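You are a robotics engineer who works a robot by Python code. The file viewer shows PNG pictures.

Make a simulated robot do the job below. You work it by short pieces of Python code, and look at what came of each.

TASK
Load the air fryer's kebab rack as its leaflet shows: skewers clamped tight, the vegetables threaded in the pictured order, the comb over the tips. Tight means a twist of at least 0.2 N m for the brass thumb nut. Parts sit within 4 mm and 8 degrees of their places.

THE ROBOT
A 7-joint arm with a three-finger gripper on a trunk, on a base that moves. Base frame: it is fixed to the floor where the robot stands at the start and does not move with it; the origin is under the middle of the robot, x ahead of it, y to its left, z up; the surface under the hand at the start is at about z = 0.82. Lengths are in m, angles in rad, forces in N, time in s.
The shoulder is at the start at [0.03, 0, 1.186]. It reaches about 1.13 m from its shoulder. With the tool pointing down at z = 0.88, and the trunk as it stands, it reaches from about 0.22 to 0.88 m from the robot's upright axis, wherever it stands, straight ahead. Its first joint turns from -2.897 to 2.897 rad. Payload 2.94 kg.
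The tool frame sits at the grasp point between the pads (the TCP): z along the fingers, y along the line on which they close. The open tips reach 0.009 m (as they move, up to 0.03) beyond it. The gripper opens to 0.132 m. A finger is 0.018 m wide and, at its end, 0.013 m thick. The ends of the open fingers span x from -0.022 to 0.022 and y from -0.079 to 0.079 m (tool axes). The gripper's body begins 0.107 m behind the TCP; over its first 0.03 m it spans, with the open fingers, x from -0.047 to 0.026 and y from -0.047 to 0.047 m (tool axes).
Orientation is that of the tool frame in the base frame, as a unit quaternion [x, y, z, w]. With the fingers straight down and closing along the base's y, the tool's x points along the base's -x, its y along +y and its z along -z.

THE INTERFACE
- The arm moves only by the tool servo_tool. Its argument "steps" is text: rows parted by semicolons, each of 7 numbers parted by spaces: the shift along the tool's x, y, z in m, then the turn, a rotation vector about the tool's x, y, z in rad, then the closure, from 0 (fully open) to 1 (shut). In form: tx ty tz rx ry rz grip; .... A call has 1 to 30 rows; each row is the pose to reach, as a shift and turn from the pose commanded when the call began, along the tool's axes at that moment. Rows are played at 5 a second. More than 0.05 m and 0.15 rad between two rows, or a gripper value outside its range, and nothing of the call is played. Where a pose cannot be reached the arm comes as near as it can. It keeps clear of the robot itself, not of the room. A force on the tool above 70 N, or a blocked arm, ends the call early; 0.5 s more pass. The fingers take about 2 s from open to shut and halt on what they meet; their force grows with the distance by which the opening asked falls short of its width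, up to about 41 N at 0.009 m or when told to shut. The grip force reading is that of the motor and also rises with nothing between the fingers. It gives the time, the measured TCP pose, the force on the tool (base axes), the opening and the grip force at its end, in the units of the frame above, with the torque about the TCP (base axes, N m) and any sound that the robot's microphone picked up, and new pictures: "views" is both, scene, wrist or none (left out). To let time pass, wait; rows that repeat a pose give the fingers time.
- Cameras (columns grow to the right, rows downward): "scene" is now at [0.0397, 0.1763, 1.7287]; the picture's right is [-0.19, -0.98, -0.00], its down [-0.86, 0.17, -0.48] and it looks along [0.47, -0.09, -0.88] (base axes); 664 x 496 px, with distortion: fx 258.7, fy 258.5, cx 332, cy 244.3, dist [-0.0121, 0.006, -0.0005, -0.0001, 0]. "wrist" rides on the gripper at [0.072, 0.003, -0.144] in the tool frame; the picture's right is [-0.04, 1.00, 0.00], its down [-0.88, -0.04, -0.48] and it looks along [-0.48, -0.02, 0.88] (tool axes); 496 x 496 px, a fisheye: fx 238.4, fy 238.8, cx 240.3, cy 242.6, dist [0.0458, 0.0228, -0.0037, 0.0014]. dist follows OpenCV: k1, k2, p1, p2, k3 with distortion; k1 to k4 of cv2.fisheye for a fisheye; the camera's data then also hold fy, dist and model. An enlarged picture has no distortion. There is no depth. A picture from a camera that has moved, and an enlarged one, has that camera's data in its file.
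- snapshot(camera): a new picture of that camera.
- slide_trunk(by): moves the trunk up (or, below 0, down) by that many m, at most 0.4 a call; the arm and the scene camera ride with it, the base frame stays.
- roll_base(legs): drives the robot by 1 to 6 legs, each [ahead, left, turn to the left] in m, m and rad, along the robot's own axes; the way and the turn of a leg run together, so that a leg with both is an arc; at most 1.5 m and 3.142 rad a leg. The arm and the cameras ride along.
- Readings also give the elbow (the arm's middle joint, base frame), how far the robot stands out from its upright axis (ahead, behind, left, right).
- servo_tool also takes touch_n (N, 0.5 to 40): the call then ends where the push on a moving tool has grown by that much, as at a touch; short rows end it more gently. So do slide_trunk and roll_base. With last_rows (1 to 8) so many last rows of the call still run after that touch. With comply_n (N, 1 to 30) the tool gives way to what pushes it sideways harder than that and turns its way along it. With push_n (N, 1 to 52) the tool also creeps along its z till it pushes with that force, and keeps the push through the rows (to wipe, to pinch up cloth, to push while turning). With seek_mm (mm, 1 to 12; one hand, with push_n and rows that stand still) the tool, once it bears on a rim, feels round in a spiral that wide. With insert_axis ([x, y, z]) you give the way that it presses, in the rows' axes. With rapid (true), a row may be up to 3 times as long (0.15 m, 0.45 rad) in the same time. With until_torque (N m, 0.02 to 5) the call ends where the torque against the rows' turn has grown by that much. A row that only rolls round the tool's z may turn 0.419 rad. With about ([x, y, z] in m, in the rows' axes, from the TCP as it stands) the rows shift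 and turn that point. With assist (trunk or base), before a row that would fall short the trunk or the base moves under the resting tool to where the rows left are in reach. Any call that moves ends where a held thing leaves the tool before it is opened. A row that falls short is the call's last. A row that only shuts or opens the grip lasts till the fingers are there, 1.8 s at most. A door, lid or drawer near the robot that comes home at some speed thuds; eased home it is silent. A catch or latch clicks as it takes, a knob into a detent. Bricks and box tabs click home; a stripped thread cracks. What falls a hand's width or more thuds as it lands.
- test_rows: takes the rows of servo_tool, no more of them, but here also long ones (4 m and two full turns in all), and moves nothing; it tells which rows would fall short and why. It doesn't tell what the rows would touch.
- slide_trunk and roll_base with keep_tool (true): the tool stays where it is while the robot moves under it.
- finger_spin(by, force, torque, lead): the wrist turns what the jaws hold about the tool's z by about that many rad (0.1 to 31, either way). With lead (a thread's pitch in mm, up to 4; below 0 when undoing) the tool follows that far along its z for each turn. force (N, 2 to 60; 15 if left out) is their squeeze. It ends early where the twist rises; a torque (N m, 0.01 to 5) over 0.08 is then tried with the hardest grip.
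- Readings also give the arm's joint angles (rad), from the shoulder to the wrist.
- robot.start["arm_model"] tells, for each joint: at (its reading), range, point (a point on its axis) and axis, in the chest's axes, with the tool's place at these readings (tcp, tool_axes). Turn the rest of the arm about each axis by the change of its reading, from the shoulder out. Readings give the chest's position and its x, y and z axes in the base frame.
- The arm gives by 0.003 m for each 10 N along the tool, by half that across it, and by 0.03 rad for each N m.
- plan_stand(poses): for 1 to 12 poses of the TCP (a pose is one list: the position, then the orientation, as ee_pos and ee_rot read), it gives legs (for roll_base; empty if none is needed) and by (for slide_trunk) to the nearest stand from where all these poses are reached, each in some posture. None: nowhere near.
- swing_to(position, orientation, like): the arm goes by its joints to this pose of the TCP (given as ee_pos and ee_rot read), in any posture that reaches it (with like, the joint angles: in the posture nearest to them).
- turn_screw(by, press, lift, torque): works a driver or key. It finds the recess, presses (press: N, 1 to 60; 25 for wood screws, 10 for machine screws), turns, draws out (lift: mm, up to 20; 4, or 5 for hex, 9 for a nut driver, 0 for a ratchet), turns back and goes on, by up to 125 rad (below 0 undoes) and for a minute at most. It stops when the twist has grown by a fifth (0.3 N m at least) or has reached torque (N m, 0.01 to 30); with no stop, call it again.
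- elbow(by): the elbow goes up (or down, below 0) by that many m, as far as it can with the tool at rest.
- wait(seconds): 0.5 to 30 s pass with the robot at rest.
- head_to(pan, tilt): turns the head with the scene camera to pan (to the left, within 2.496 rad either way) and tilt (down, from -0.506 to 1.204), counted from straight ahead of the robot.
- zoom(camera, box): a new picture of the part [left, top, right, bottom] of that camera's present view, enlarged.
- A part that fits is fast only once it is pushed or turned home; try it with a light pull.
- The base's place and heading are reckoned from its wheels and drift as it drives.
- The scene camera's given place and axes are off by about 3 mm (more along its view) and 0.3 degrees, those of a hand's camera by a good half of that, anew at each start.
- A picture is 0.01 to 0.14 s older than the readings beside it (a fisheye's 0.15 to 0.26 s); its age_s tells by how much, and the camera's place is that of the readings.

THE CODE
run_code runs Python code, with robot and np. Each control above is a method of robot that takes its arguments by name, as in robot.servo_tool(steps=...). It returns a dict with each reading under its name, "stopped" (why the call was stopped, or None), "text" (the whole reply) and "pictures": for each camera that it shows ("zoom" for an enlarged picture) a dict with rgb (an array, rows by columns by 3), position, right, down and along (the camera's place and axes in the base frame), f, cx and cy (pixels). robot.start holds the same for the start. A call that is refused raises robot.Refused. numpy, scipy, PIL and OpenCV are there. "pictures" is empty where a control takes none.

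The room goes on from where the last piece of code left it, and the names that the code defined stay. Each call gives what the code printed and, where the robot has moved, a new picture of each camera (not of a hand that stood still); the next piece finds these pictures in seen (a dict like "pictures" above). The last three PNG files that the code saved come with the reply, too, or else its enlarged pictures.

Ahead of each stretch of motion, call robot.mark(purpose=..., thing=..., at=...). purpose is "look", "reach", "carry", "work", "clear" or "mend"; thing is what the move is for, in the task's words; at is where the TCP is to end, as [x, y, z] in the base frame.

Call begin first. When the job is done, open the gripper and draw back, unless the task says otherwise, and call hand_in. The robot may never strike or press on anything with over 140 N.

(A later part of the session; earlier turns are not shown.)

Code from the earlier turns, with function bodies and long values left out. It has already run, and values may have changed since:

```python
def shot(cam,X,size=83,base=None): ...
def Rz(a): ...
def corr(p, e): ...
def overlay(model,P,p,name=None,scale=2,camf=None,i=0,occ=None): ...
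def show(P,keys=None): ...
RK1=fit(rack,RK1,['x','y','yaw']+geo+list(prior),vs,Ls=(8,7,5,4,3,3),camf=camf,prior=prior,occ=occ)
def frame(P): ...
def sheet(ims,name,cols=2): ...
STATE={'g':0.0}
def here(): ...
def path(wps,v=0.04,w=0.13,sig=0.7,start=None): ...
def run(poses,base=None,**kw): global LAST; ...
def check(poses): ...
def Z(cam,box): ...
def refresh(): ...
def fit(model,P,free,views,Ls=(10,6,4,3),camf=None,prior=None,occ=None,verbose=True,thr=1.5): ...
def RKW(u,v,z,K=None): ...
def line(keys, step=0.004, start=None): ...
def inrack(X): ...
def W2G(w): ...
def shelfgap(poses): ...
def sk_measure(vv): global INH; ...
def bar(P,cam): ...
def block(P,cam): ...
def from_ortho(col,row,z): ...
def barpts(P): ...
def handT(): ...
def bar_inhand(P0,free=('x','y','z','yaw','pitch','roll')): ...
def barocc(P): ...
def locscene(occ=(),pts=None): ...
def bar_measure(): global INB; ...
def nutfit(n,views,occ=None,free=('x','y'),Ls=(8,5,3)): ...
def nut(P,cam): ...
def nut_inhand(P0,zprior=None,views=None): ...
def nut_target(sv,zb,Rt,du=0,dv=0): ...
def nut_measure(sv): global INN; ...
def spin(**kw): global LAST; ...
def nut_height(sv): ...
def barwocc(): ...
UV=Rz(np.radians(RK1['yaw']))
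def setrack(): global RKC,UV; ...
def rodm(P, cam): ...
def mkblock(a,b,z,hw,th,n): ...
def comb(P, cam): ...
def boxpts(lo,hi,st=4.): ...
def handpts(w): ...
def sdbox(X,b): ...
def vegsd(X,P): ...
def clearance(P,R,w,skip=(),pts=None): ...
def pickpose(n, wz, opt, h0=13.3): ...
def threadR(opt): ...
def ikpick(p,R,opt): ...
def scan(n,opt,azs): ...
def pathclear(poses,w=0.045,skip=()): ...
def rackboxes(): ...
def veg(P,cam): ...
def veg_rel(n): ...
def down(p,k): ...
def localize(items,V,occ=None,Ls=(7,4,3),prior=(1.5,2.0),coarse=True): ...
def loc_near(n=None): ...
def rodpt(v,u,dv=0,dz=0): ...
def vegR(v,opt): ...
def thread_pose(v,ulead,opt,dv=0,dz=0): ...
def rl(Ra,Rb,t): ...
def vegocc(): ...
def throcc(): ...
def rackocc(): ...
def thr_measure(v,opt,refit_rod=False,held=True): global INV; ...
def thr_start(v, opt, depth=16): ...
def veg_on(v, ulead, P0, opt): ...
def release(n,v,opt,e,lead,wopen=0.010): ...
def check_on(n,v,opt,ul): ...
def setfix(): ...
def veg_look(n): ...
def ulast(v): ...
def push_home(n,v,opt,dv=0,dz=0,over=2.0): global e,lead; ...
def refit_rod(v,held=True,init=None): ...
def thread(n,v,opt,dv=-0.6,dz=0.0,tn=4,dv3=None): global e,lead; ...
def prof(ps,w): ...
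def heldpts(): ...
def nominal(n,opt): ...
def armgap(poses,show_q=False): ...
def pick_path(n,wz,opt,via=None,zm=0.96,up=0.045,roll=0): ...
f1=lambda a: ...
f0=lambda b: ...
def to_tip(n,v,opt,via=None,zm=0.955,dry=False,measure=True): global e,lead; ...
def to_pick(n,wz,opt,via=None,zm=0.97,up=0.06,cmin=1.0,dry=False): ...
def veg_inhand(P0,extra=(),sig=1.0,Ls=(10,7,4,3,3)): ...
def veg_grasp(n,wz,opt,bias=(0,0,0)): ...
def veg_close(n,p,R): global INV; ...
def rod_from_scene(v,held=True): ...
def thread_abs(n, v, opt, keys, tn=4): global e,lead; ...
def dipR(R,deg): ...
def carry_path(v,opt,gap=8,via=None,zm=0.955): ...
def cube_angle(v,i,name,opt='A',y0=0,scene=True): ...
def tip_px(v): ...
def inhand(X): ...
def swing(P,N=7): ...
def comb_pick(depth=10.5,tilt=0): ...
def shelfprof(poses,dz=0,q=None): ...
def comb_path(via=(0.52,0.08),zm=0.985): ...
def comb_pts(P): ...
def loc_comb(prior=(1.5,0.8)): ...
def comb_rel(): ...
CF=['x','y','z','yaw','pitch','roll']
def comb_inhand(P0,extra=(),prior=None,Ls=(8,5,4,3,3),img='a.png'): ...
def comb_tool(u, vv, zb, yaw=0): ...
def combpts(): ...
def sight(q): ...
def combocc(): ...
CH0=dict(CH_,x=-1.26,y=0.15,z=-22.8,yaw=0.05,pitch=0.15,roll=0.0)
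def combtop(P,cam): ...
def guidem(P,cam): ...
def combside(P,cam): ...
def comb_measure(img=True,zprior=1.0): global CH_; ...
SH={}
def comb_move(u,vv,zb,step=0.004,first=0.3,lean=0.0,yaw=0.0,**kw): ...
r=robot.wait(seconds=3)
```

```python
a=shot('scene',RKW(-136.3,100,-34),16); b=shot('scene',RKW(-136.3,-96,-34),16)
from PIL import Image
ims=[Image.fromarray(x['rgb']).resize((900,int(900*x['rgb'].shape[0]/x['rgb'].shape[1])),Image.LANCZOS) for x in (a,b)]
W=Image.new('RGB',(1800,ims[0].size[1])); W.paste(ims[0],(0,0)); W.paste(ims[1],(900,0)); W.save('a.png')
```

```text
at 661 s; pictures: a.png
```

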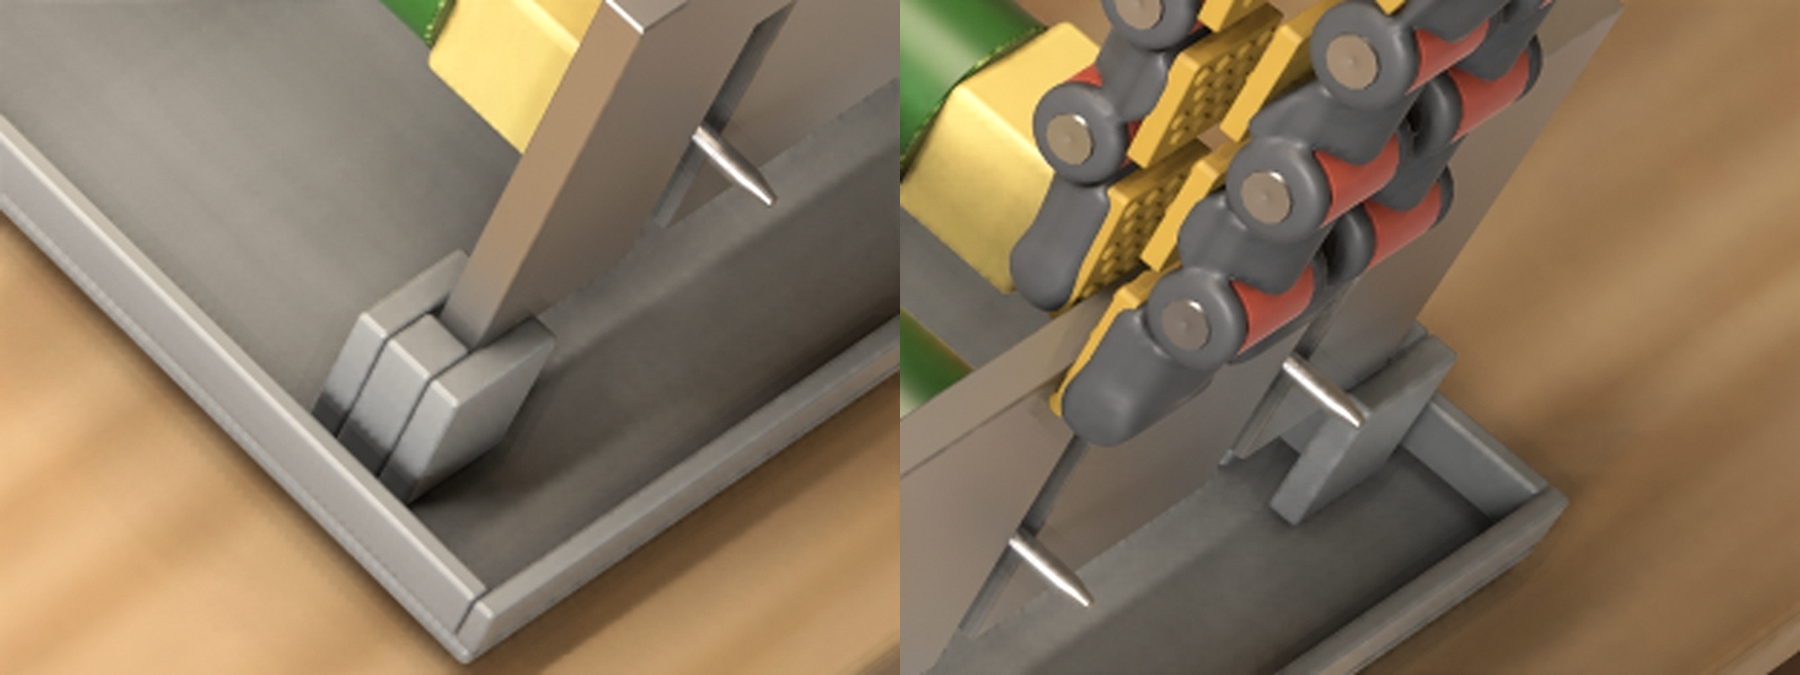

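```python
Ph,Rh=here()
tgt=Ph+UV@np.array([0.3,-0.3,-26.5])*1e-3
robot.mark(purpose='carry',thing='comb',at=[float(x) for x in tgt])
p1=Ph+UV@np.array([0.3,-0.3,-3.0])*1e-3
r=run(line([(p1,Rh,1.0),(tgt,Rh,1.0)],0.003),touch_n=8)
print(r['text'])
B,mid=comb_measure()
```

```text
t 663.5 stop=None | P [ 492.5 -289.9  928.7] F [1.7, -1.4, 0.1] T [0.15, 0.02, -0.02] w 0.0079 gf 41.1 | q [ 0.56  0.08  0.48  1.58 -0.02  1.   -2.54] elbow [ 0.18 -0.09  1.39] trunk -0.066 | err mm [-0.7  1.6  1.8] mrad [ 1.9 -1.2 -2.2]
   > joints allow a turn about the tool's z of: [5.411, -0.349]
time_s: 663.5
ee_pos: [0.4932, -0.2912, 0.9307]
ee_rot: [0.838, -0.546, -0.003, 0.007]
force: [1.7, -1.4, 0.1]
ft_torque: [0.15, 0.02, -0.02]
width: 0.0079
grasp_force: 41.1
joint angles: [0.557, 0.084, 0.485, 1.578, -0.016, 0.998, -2.536]
elbow: [0.1793, -0.0919, 1.391]
joints allow a turn about the tool's z of: [5.411, -0.349]
trunk travel left (down, up): [-0.066, 0.474]
robot x, y, heading: [0.0011, -0.0004, 0.006]
stands out: [0.559, 0.27, 0.272, 0.382]
chest position: [0.0032, -0.0018, 1.0008]
chest axes: [[1.0, 0.0, -0.0038], [0.0, 1.0, 0.0013], [0.0038, -0.0013, 1.0]]
head pan, tilt: [-0.192, 1.065]
n, median|r|, inliers (57, 0.46, 0.68)
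{'u': -0.16, 'v': -1.28, 'z': 0.0, 'r': 0.0}
scene loc (113, 0.46, 0.81) [-0.67  0.46 -0.62 -0.1  -0.1  -0.13]
n, median|r|, inliers (114, 0.65, 0.72)
{'x': -1.16, 'y': 0.04, 'z': -21.32, 'yaw': 0.09, 'pitch': -0.07, 'roll': 0.45}
{'x': 0.22, 'y': 0.11, 'z': 0.31, 'yaw': 0.03, 'pitch': 0.1, 'roll': 0.09}
{'left': array([-136.94,  100.87,  -62.17]), 'right': array([-136.94,  -99.13,  -61.43]), 'top': array([-136.56,    1.17,   19.1 ])} bottom mid [-136.94    0.87  -61.8 ] TCP [ 492.9 -291.2  928.7]
at 664 s; pictures: scene, wrist, a.png, b.png
```

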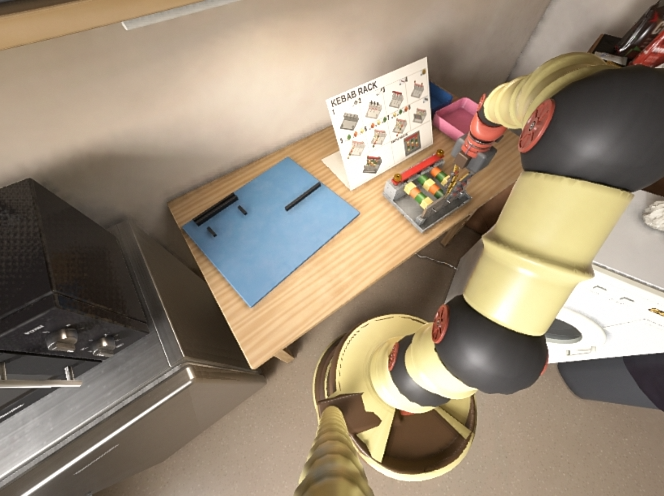

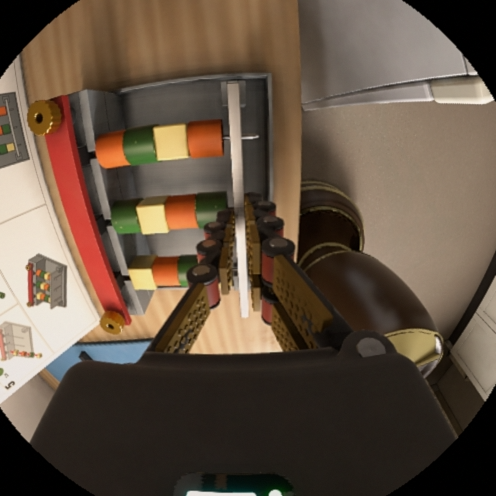

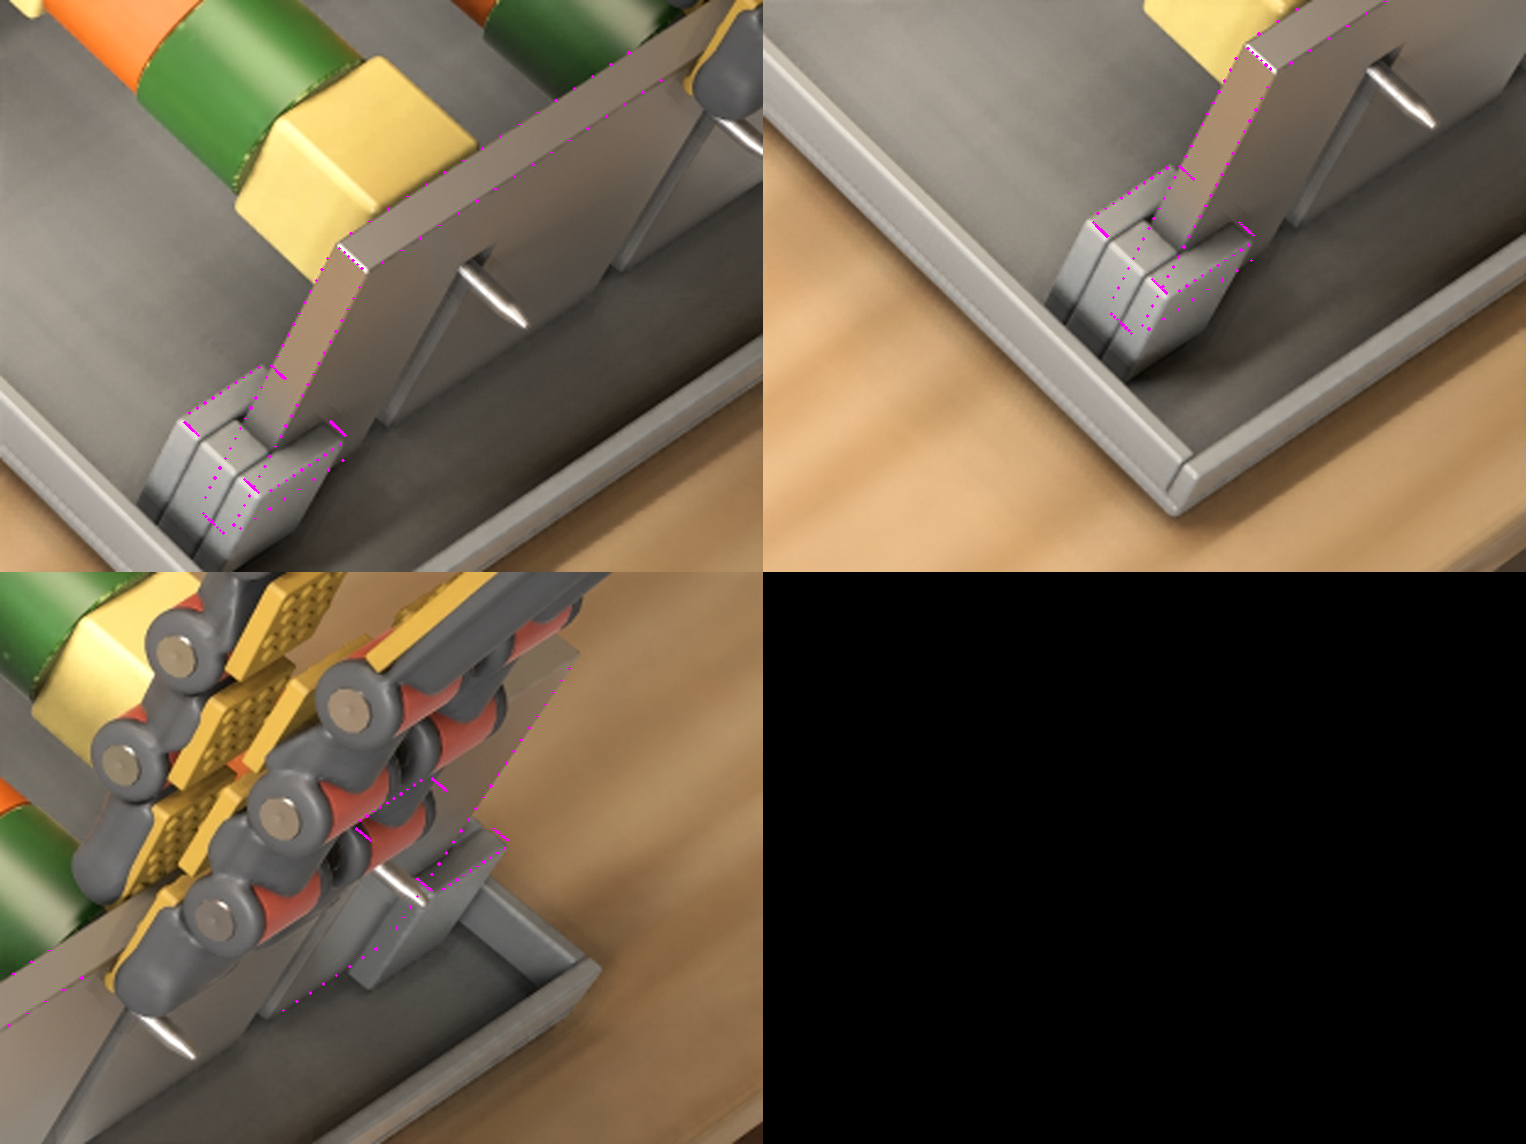

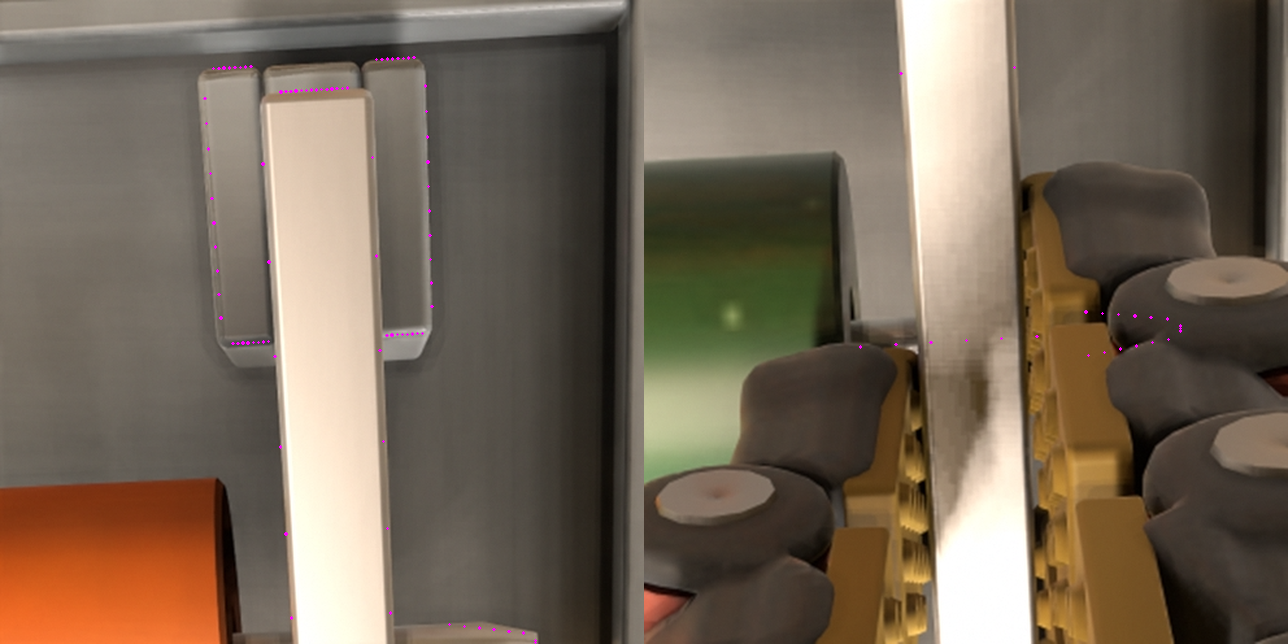

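```python
r=robot.wait(seconds=1.5); print({k:r[k] for k in r if k in('force','mean force','ft_torque','ee_pos','joint angles')})
print(W2G(0.024),W2G(0.03))
```

```text
{'ee_pos': [0.4932, -0.2912, 0.9307], 'force': [2.0, -2.7, 0.7], 'mean force': [1.5, -2.18, 0.21], 'ft_torque': [0.14, 0.01, 0.01], 'joint angles': [0.557, 0.084, 0.485, 1.578, -0.016, 0.998, -2.536]}
0.8179059180576631 0.7723823975720789
at 665 s; pictures: scene, wrist
```

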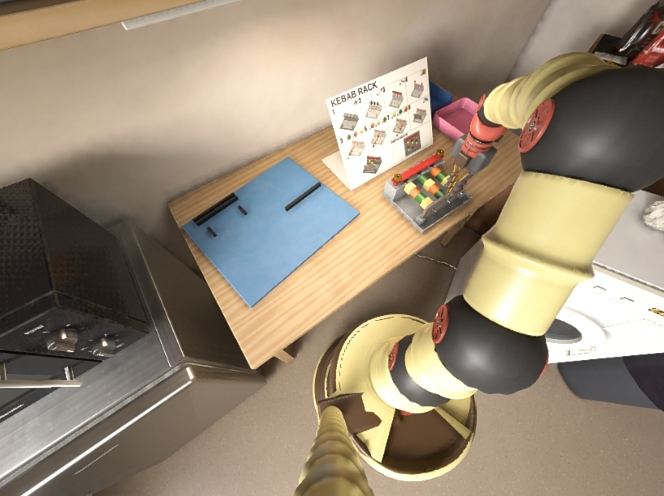

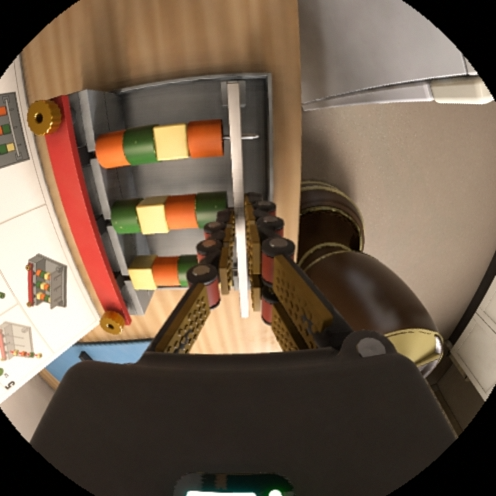

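```python
Ph,Rh=here()
g1=W2G(0.024)
up=np.array([0,0,1.0])
pA=Ph+up*0.05
pB=Ph+up*0.125+UV@np.array([-0.06,0,0])
STATE['g']=g1
ps=path([(Ph+up*0.02,Rh,g1,0.015),(pA,Rh,g1-0.12,0.025),(pB,Rh,0.0,0.03)],sig=0.5)
rows=[(Ph,Rh,g1)]+ps
STATE['g']=1.0
print(check(rows), shelfgap(rows))
for p,R,g in rows: print((UV.T@(p-Ph)*1e3).round(1),round(float(g),2))
print(pB)
```

```text
12 rows: every row is in reach
True (0.175, array([ 0.65, -0.02,  0.38,  1.55, -0.01,  1.23, -2.63]))
[0. 0. 0.] 0.82
[0.  0.  5.8] 0.82
[-0.   0.  21.3] 0.82
[-0.8 -0.  42.3] 0.72
[-6.5  0.  57.8] 0.62
[-15.    0.   68.8] 0.52
[-23.4  -0.   79.3] 0.43
[-32.   0.  90.] 0.33
[-40.5   0.  100.6] 0.23
[-49.1  -0.  111.3] 0.13
[-56.9  -0.  121.1] 0.03
[-60.  -0. 125.] 0.0
[ 0.4381 -0.3156  1.0537]
at 666 s; pictures: scene, wrist
```

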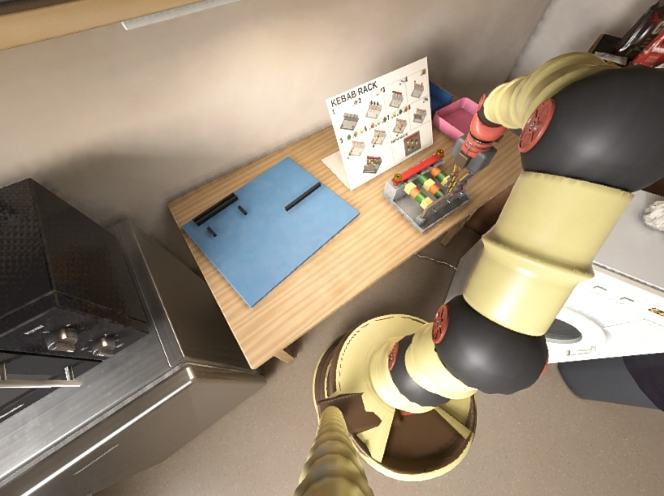

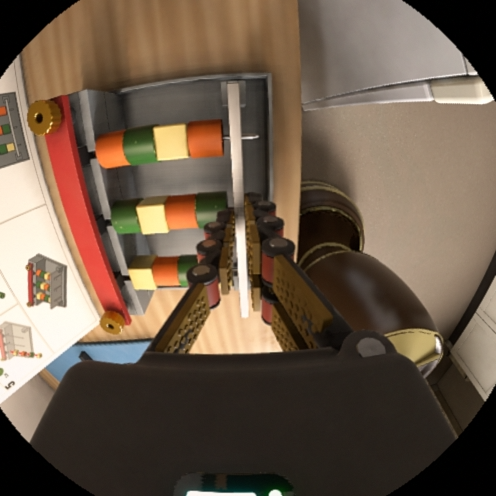

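```python
robot.mark(purpose='clear',thing='comb',at=[float(x) for x in pB])
r=run([(Ph,Rh,g1)])
if r['width']>0.02 and r['stopped'] is None:
    r=run(ps,base=(Ph,Rh))
print(r['text'])
```

```text
t 666.8 stop=None | P [ 492.6 -291.   929.1] F [0.1, -0.4, 0.6] T [-0.01, 0.03, -0.03] w 0.0238 gf 0.1 | q [ 0.56  0.09  0.48  1.58 -0.02  1.   -2.53] elbow [ 0.18 -0.09  1.39] trunk -0.066 | err mm [-0.2  0.2  0.4] mrad [-2.7  1.9  1.5]
   > mean force: [0.06, -0.45, -0.45]
   > joints allow a turn about the tool's z of: [5.411, -0.349]
t 669.4 stop=None | P [ 437.2 -315.6 1051.9] F [-0.1, 0.1, 0.8] T [0.0, 0.03, 0.01] w 0.1317 gf 0.0 | q [ 0.65 -0.03  0.38  1.56 -0.01  1.24 -2.64] elbow [ 0.12 -0.07  1.42] trunk -0.066 | err mm [-0.9  0.1 -1.8] mrad [2.9 2.9 1.4]
   > joints allow a turn about the tool's z of: [5.585, -0.349]
time_s: 669.4
ee_pos: [0.4369, -0.3142, 1.0526]
ee_rot: [0.839, -0.544, -0.006, 0.006]
force: [-0.1, 0.1, 0.8]
ft_torque: [0.0, 0.03, 0.01]
width: 0.1317
grasp_force: 0.0
joint angles: [0.654, -0.026, 0.377, 1.56, -0.014, 1.237, -2.639]
elbow: [0.1177, -0.0683, 1.4242]
joints allow a turn about the tool's z of: [5.585, -0.349]
trunk travel left (down, up): [-0.066, 0.474]
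robot x, y, heading: [0.0011, -0.0004, 0.006]
stands out: [0.521, 0.27, 0.272, 0.406]
chest position: [0.0034, -0.0016, 1.0015]
chest axes: [[1.0, 0.0, -0.0029], [0.0, 1.0, 0.0011], [0.0029, -0.0011, 1.0]]
head pan, tilt: [-0.194, 1.065]
at 669 s; pictures: scene, wrist
```

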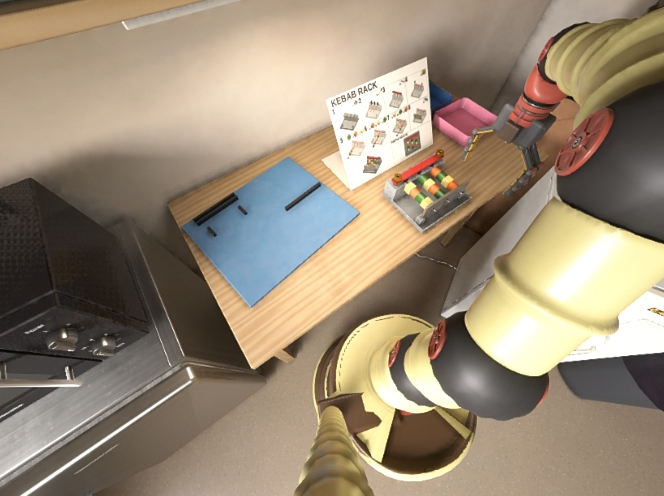

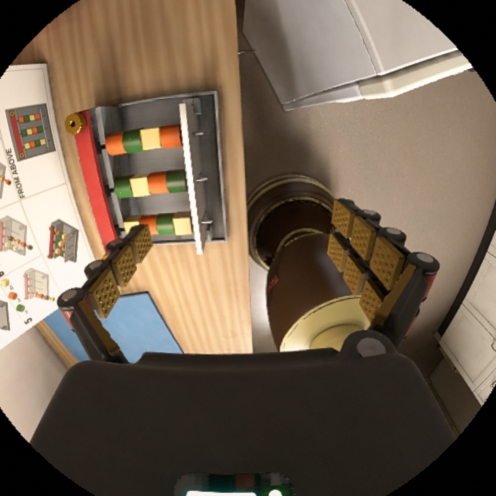

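```python
a=Z('scene',[378,145,478,235]); b=Z('wrist',[60,80,240,260]); c=Z('scene',[325,55,440,190]); d=Z('wrist',[0,95,70,165])
def im(x,s=900): 
    I=Image.fromarray(x['rgb']); k=s/max(I.size); return I.resize((int(I.width*k),int(I.height*k)),Image.LANCZOS)
sheet([im(a),im(b)],'a.png'); sheet([im(c),im(d)],'b.png')
e=Z('scene',[382,150,446,198]); f=Z('scene',[410,180,474,228])
sheet([im(e),im(f)],'c.png')
```

```text
at 669 s; pictures: a.png, b.png, c.png
```

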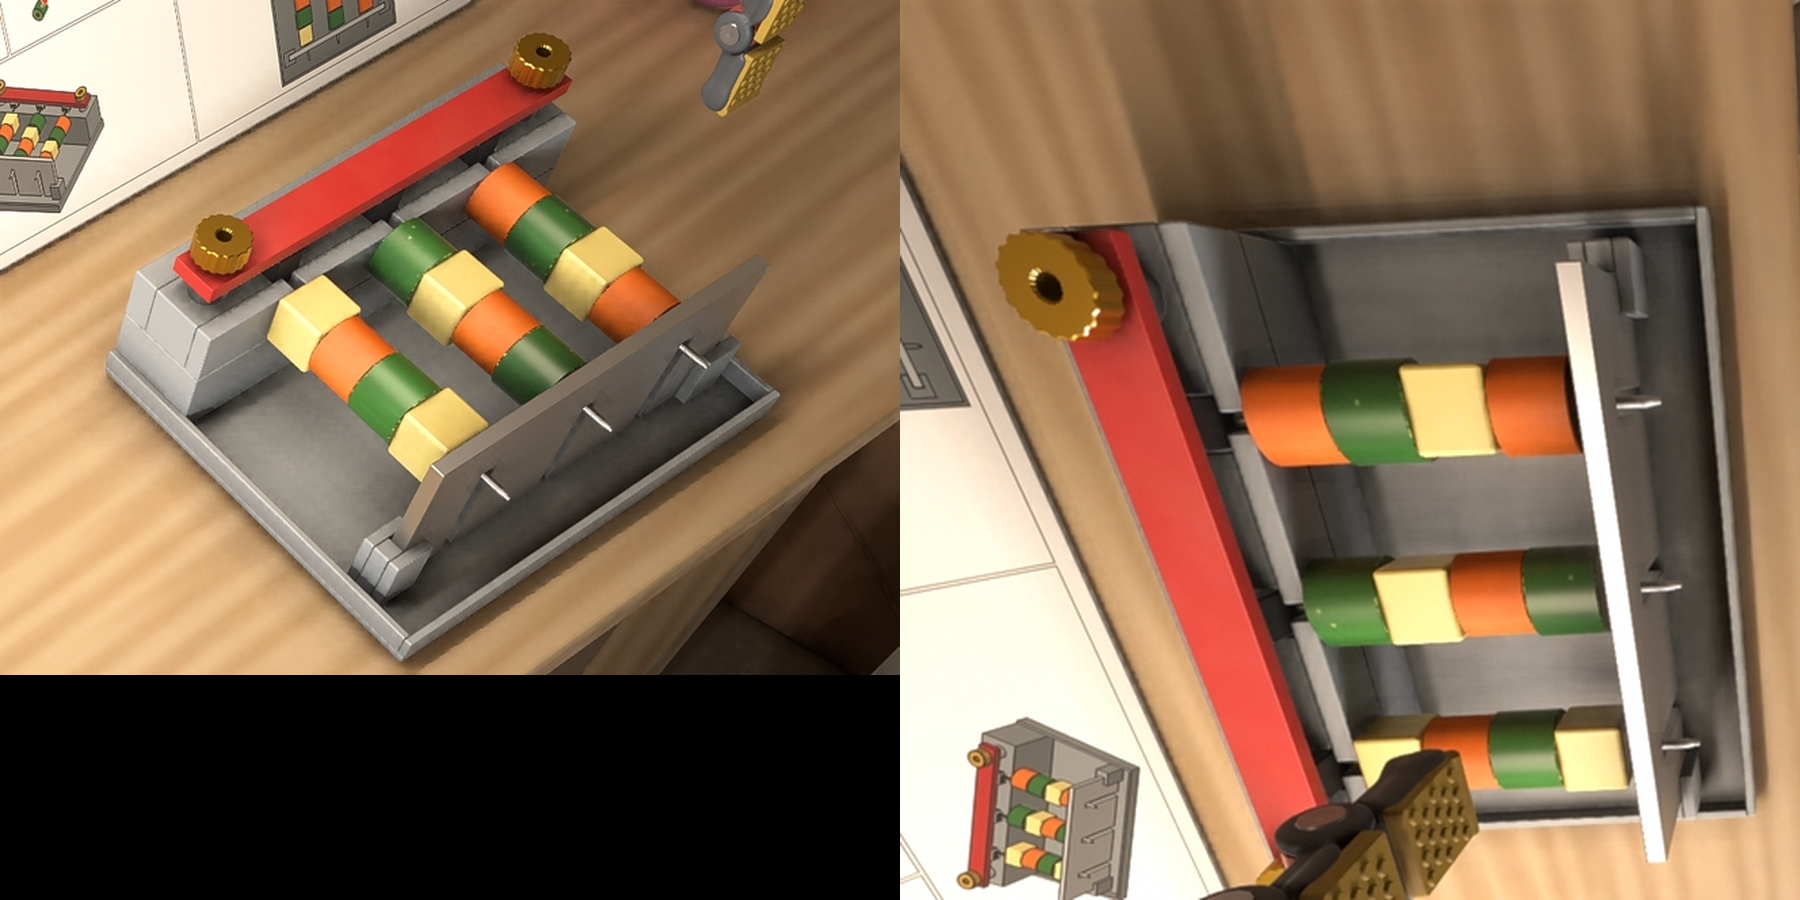

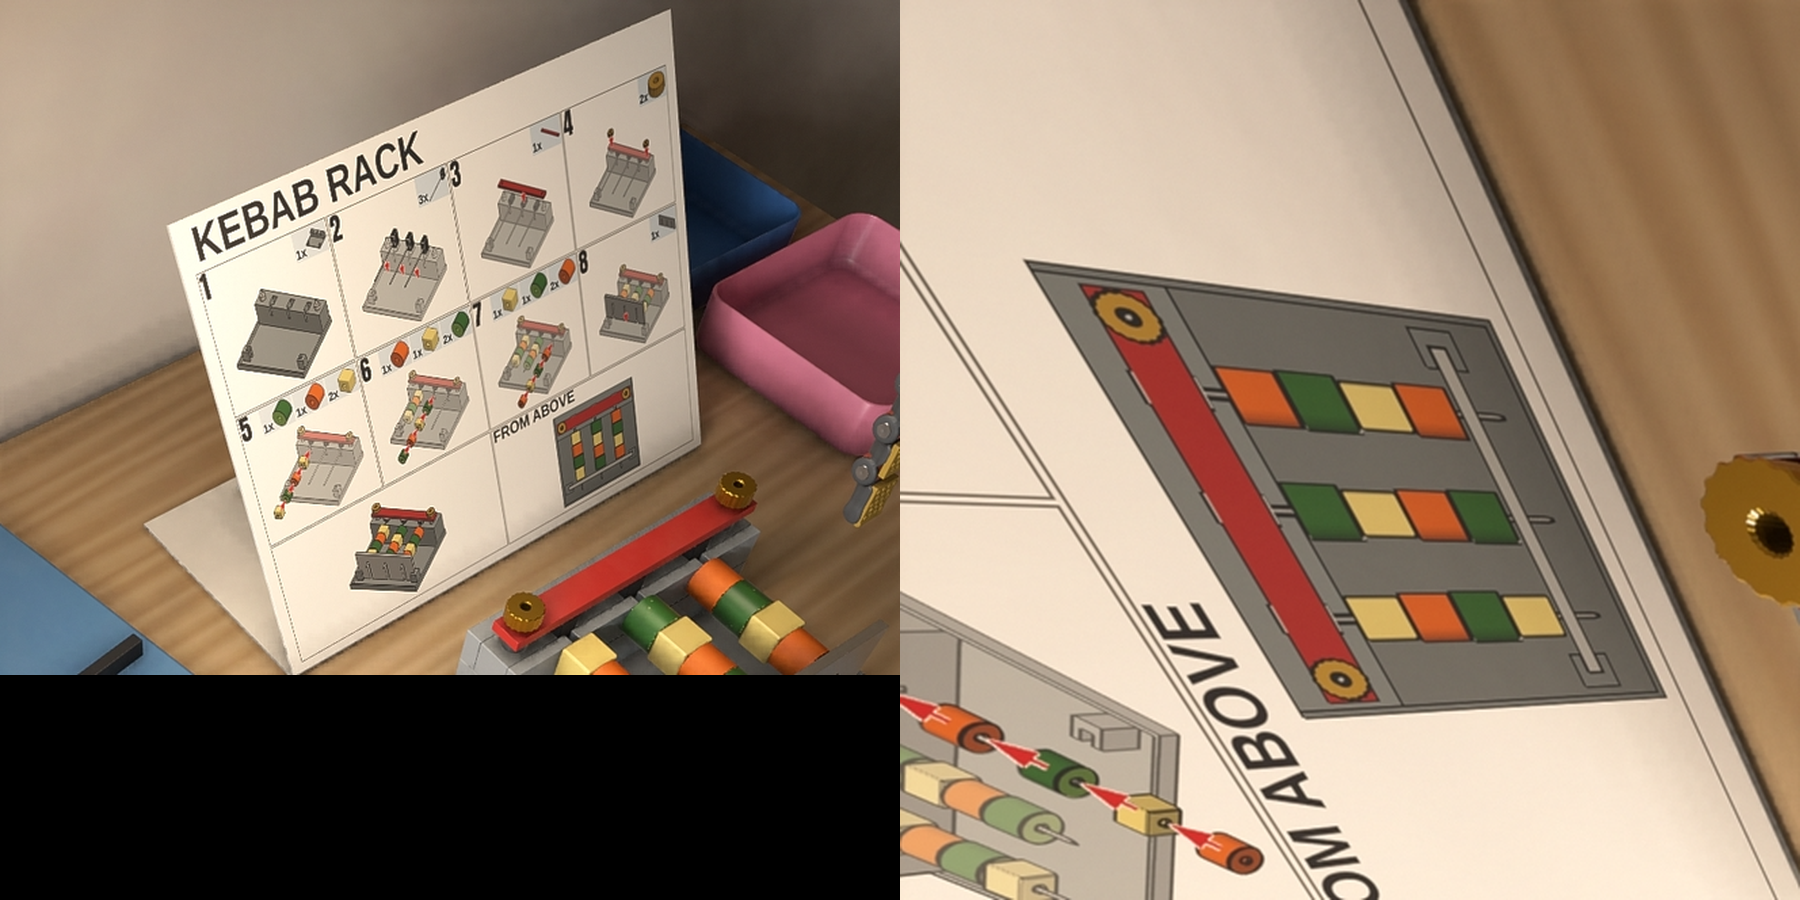

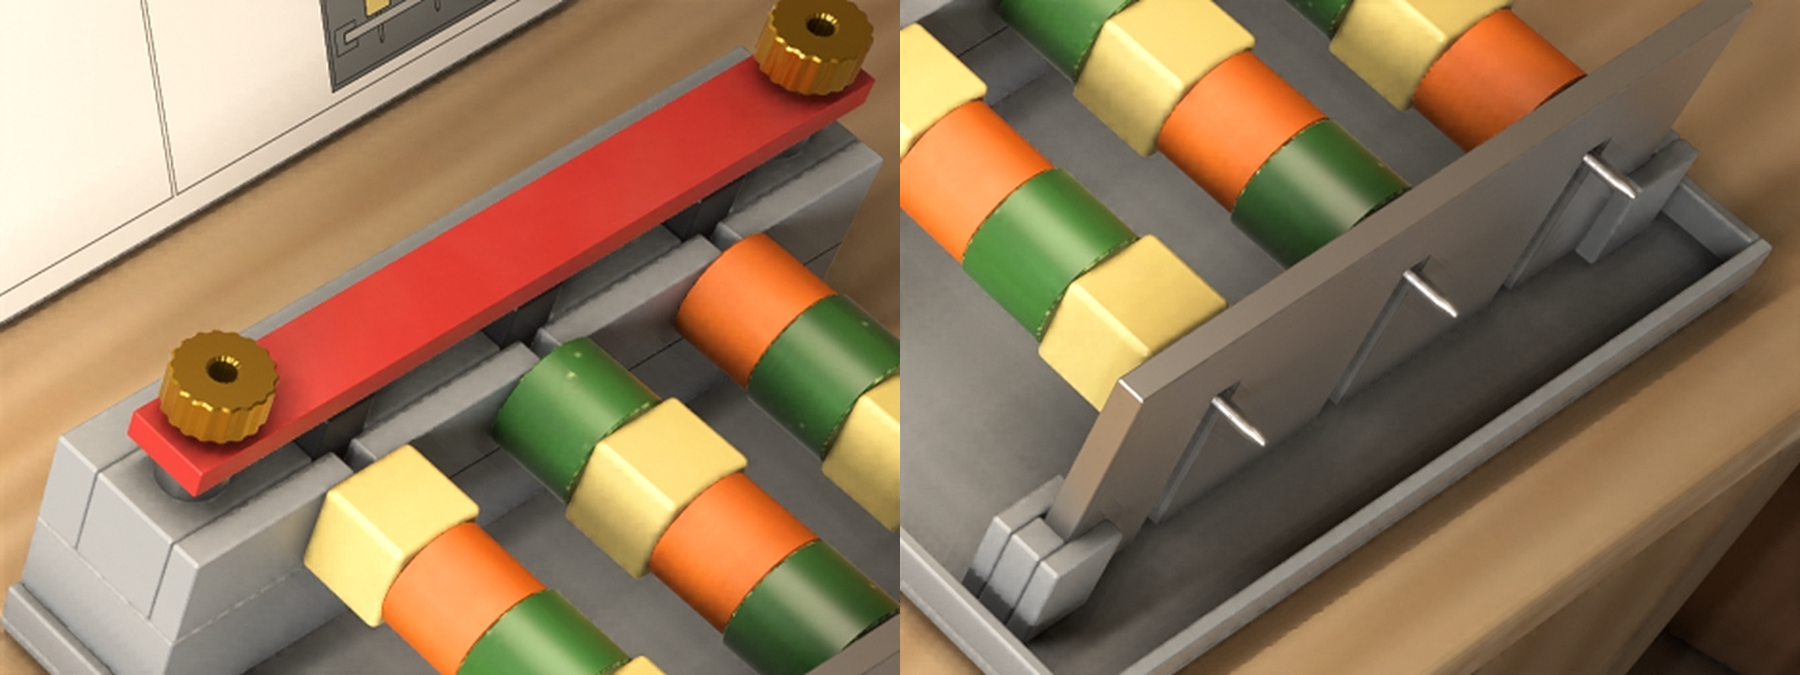

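```python
refresh()
Vs,ds=locscene(rackocc())
Rw=Rz(np.radians(RK1['yaw']-90)); T=(RKW(-136.3,0,-61.7+80.9),Rw)
P=dict(CH0,x=0,y=0,z=0,yaw=0,pitch=0,roll=0,_T=T); o,R=frame(P)
S=[corr(shot('scene',o+R@np.array(c)*1e-3,36),ds) for c in((-85,0,-20),(-95,0,-75),(90,0,-40),(0,0,-40))]
Q=fit(combside,P,CF,[S],Ls=(10,8,5,4,3,3),occ=[[]],prior=dict(x=2,y=2,z=2,yaw=1,pitch=1,roll=3)); show(Q,CF); print(Q['_sd'])
o,R=frame(Q); print({k:inrack(o+R@np.array(c)*1e-3).round(2) for k,c in dict(left=(-100,0,-Q['H']),right=(100,0,-Q['H']),top=(0,0,0)).items()})
sheet([overlay(combside,Q,p,scale=1.1) for p in S],'b.png')
ims=[]
for v,i,n in ((62,0,'Y3'),(62,3,'Y4'),(0,1,'Y2'),(-62,2,'Y1')):
    try:
        cube_angle(v,i,n); ims.append(Image.open('a.png').copy().resize((900,int(900*Image.open('a.png').height/Image.open('a.png').width))))
    except Exception as e: print(n,e)
sheet(ims,'a.png')
```

```text
scene loc (134, 0.61, 0.79) [-0.68  0.42 -0.58 -0.05 -0.05 -0.19]
n, median|r|, inliers (111, 0.57, 0.81)
{'x': -0.2, 'y': -0.08, 'z': -0.47, 'yaw': -0.0, 'pitch': 0.16, 'roll': -0.14}
{'x': 0.92, 'y': 0.36, 'z': 1.15, 'yaw': 0.04, 'pitch': 0.12, 'roll': 0.09}
{'left': array([-136.58,  100.43,  -61.89]), 'right': array([-136.59,  -99.57,  -62.46]), 'top': array([-136.38,    0.2 ,   18.73])}
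scene loc (133, 0.58, 0.77) [-0.69  0.43 -0.57 -0.06 -0.06 -0.2 ]
Y3 (71, 0.61, 0.77) {'x': 1.27, 'y': -0.46, 'z': -0.05, 'yaw': 0.24}
scene loc (134, 0.59, 0.8) [-0.69  0.42 -0.6  -0.04 -0.   -0.23]
Y4 (129, 0.64, 0.67) {'x': 0.33, 'y': -0.46, 'z': -0.07, 'yaw': 3.44}
scene loc (134, 0.62, 0.78) [-0.7   0.44 -0.62 -0.04 -0.02 -0.21]
Y2 (112, 0.65, 0.71) {'x': 1.17, 'y': -0.21, 'z': -0.62, 'yaw': 1.6}
scene loc (134, 0.62, 0.81) [-0.7   0.43 -0.63 -0.04  0.01 -0.24]
Y1 (121, 0.8, 0.74) {'x': 1.1, 'y': -0.03, 'z': -1.04, 'yaw': -1.48}
at 669 s; pictures: b.png, a.png
```

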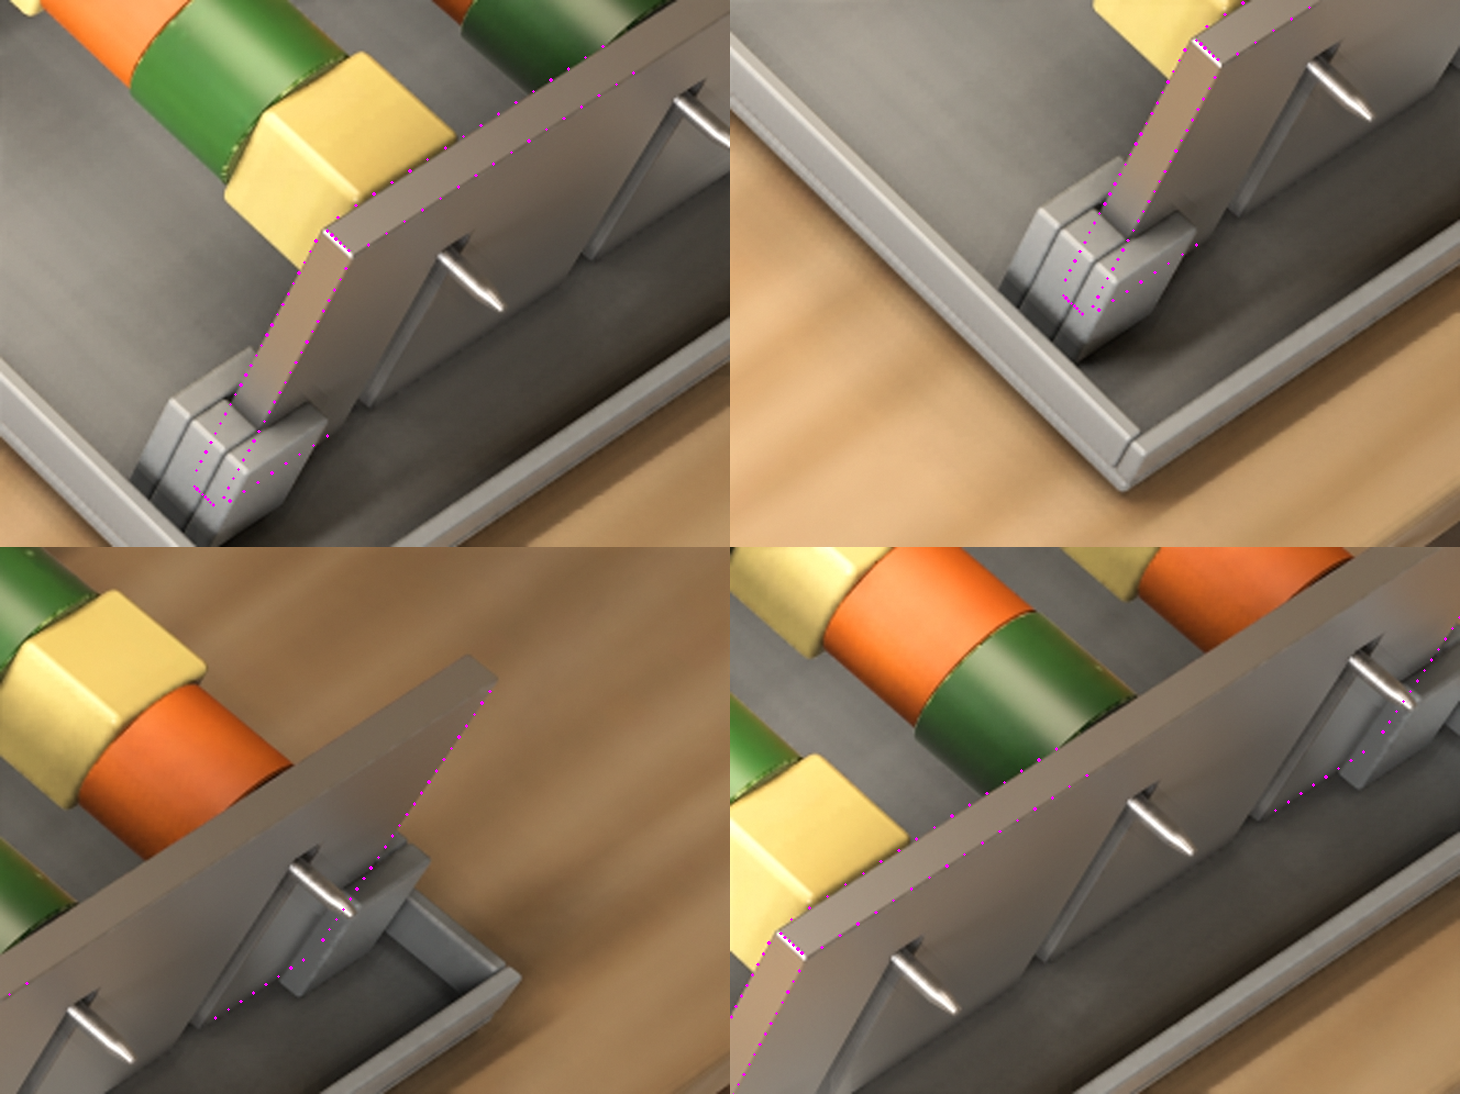

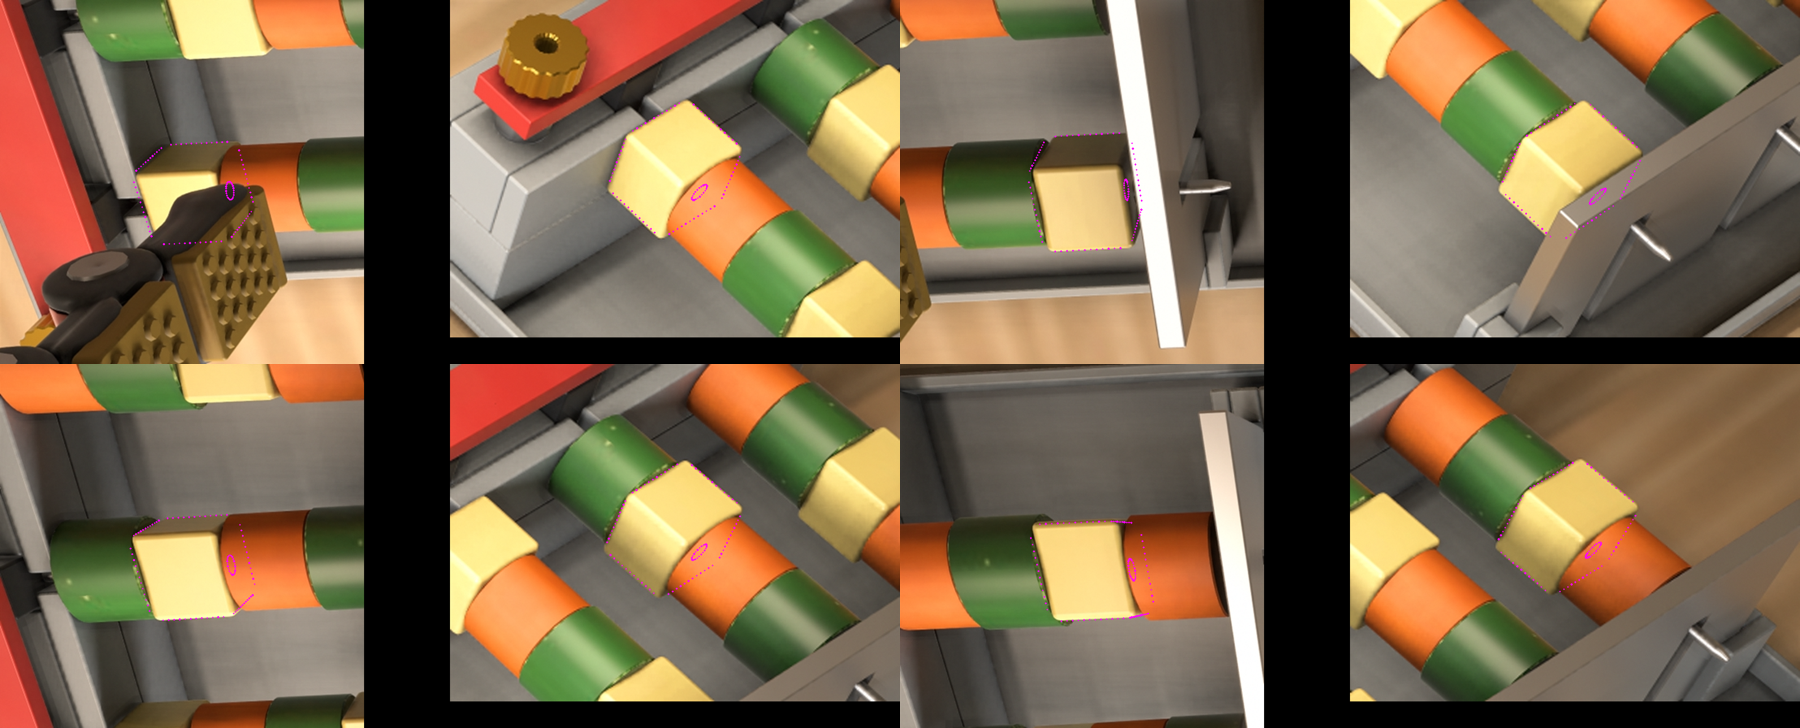

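Request:
hand_in()

```text
Handed in.
```

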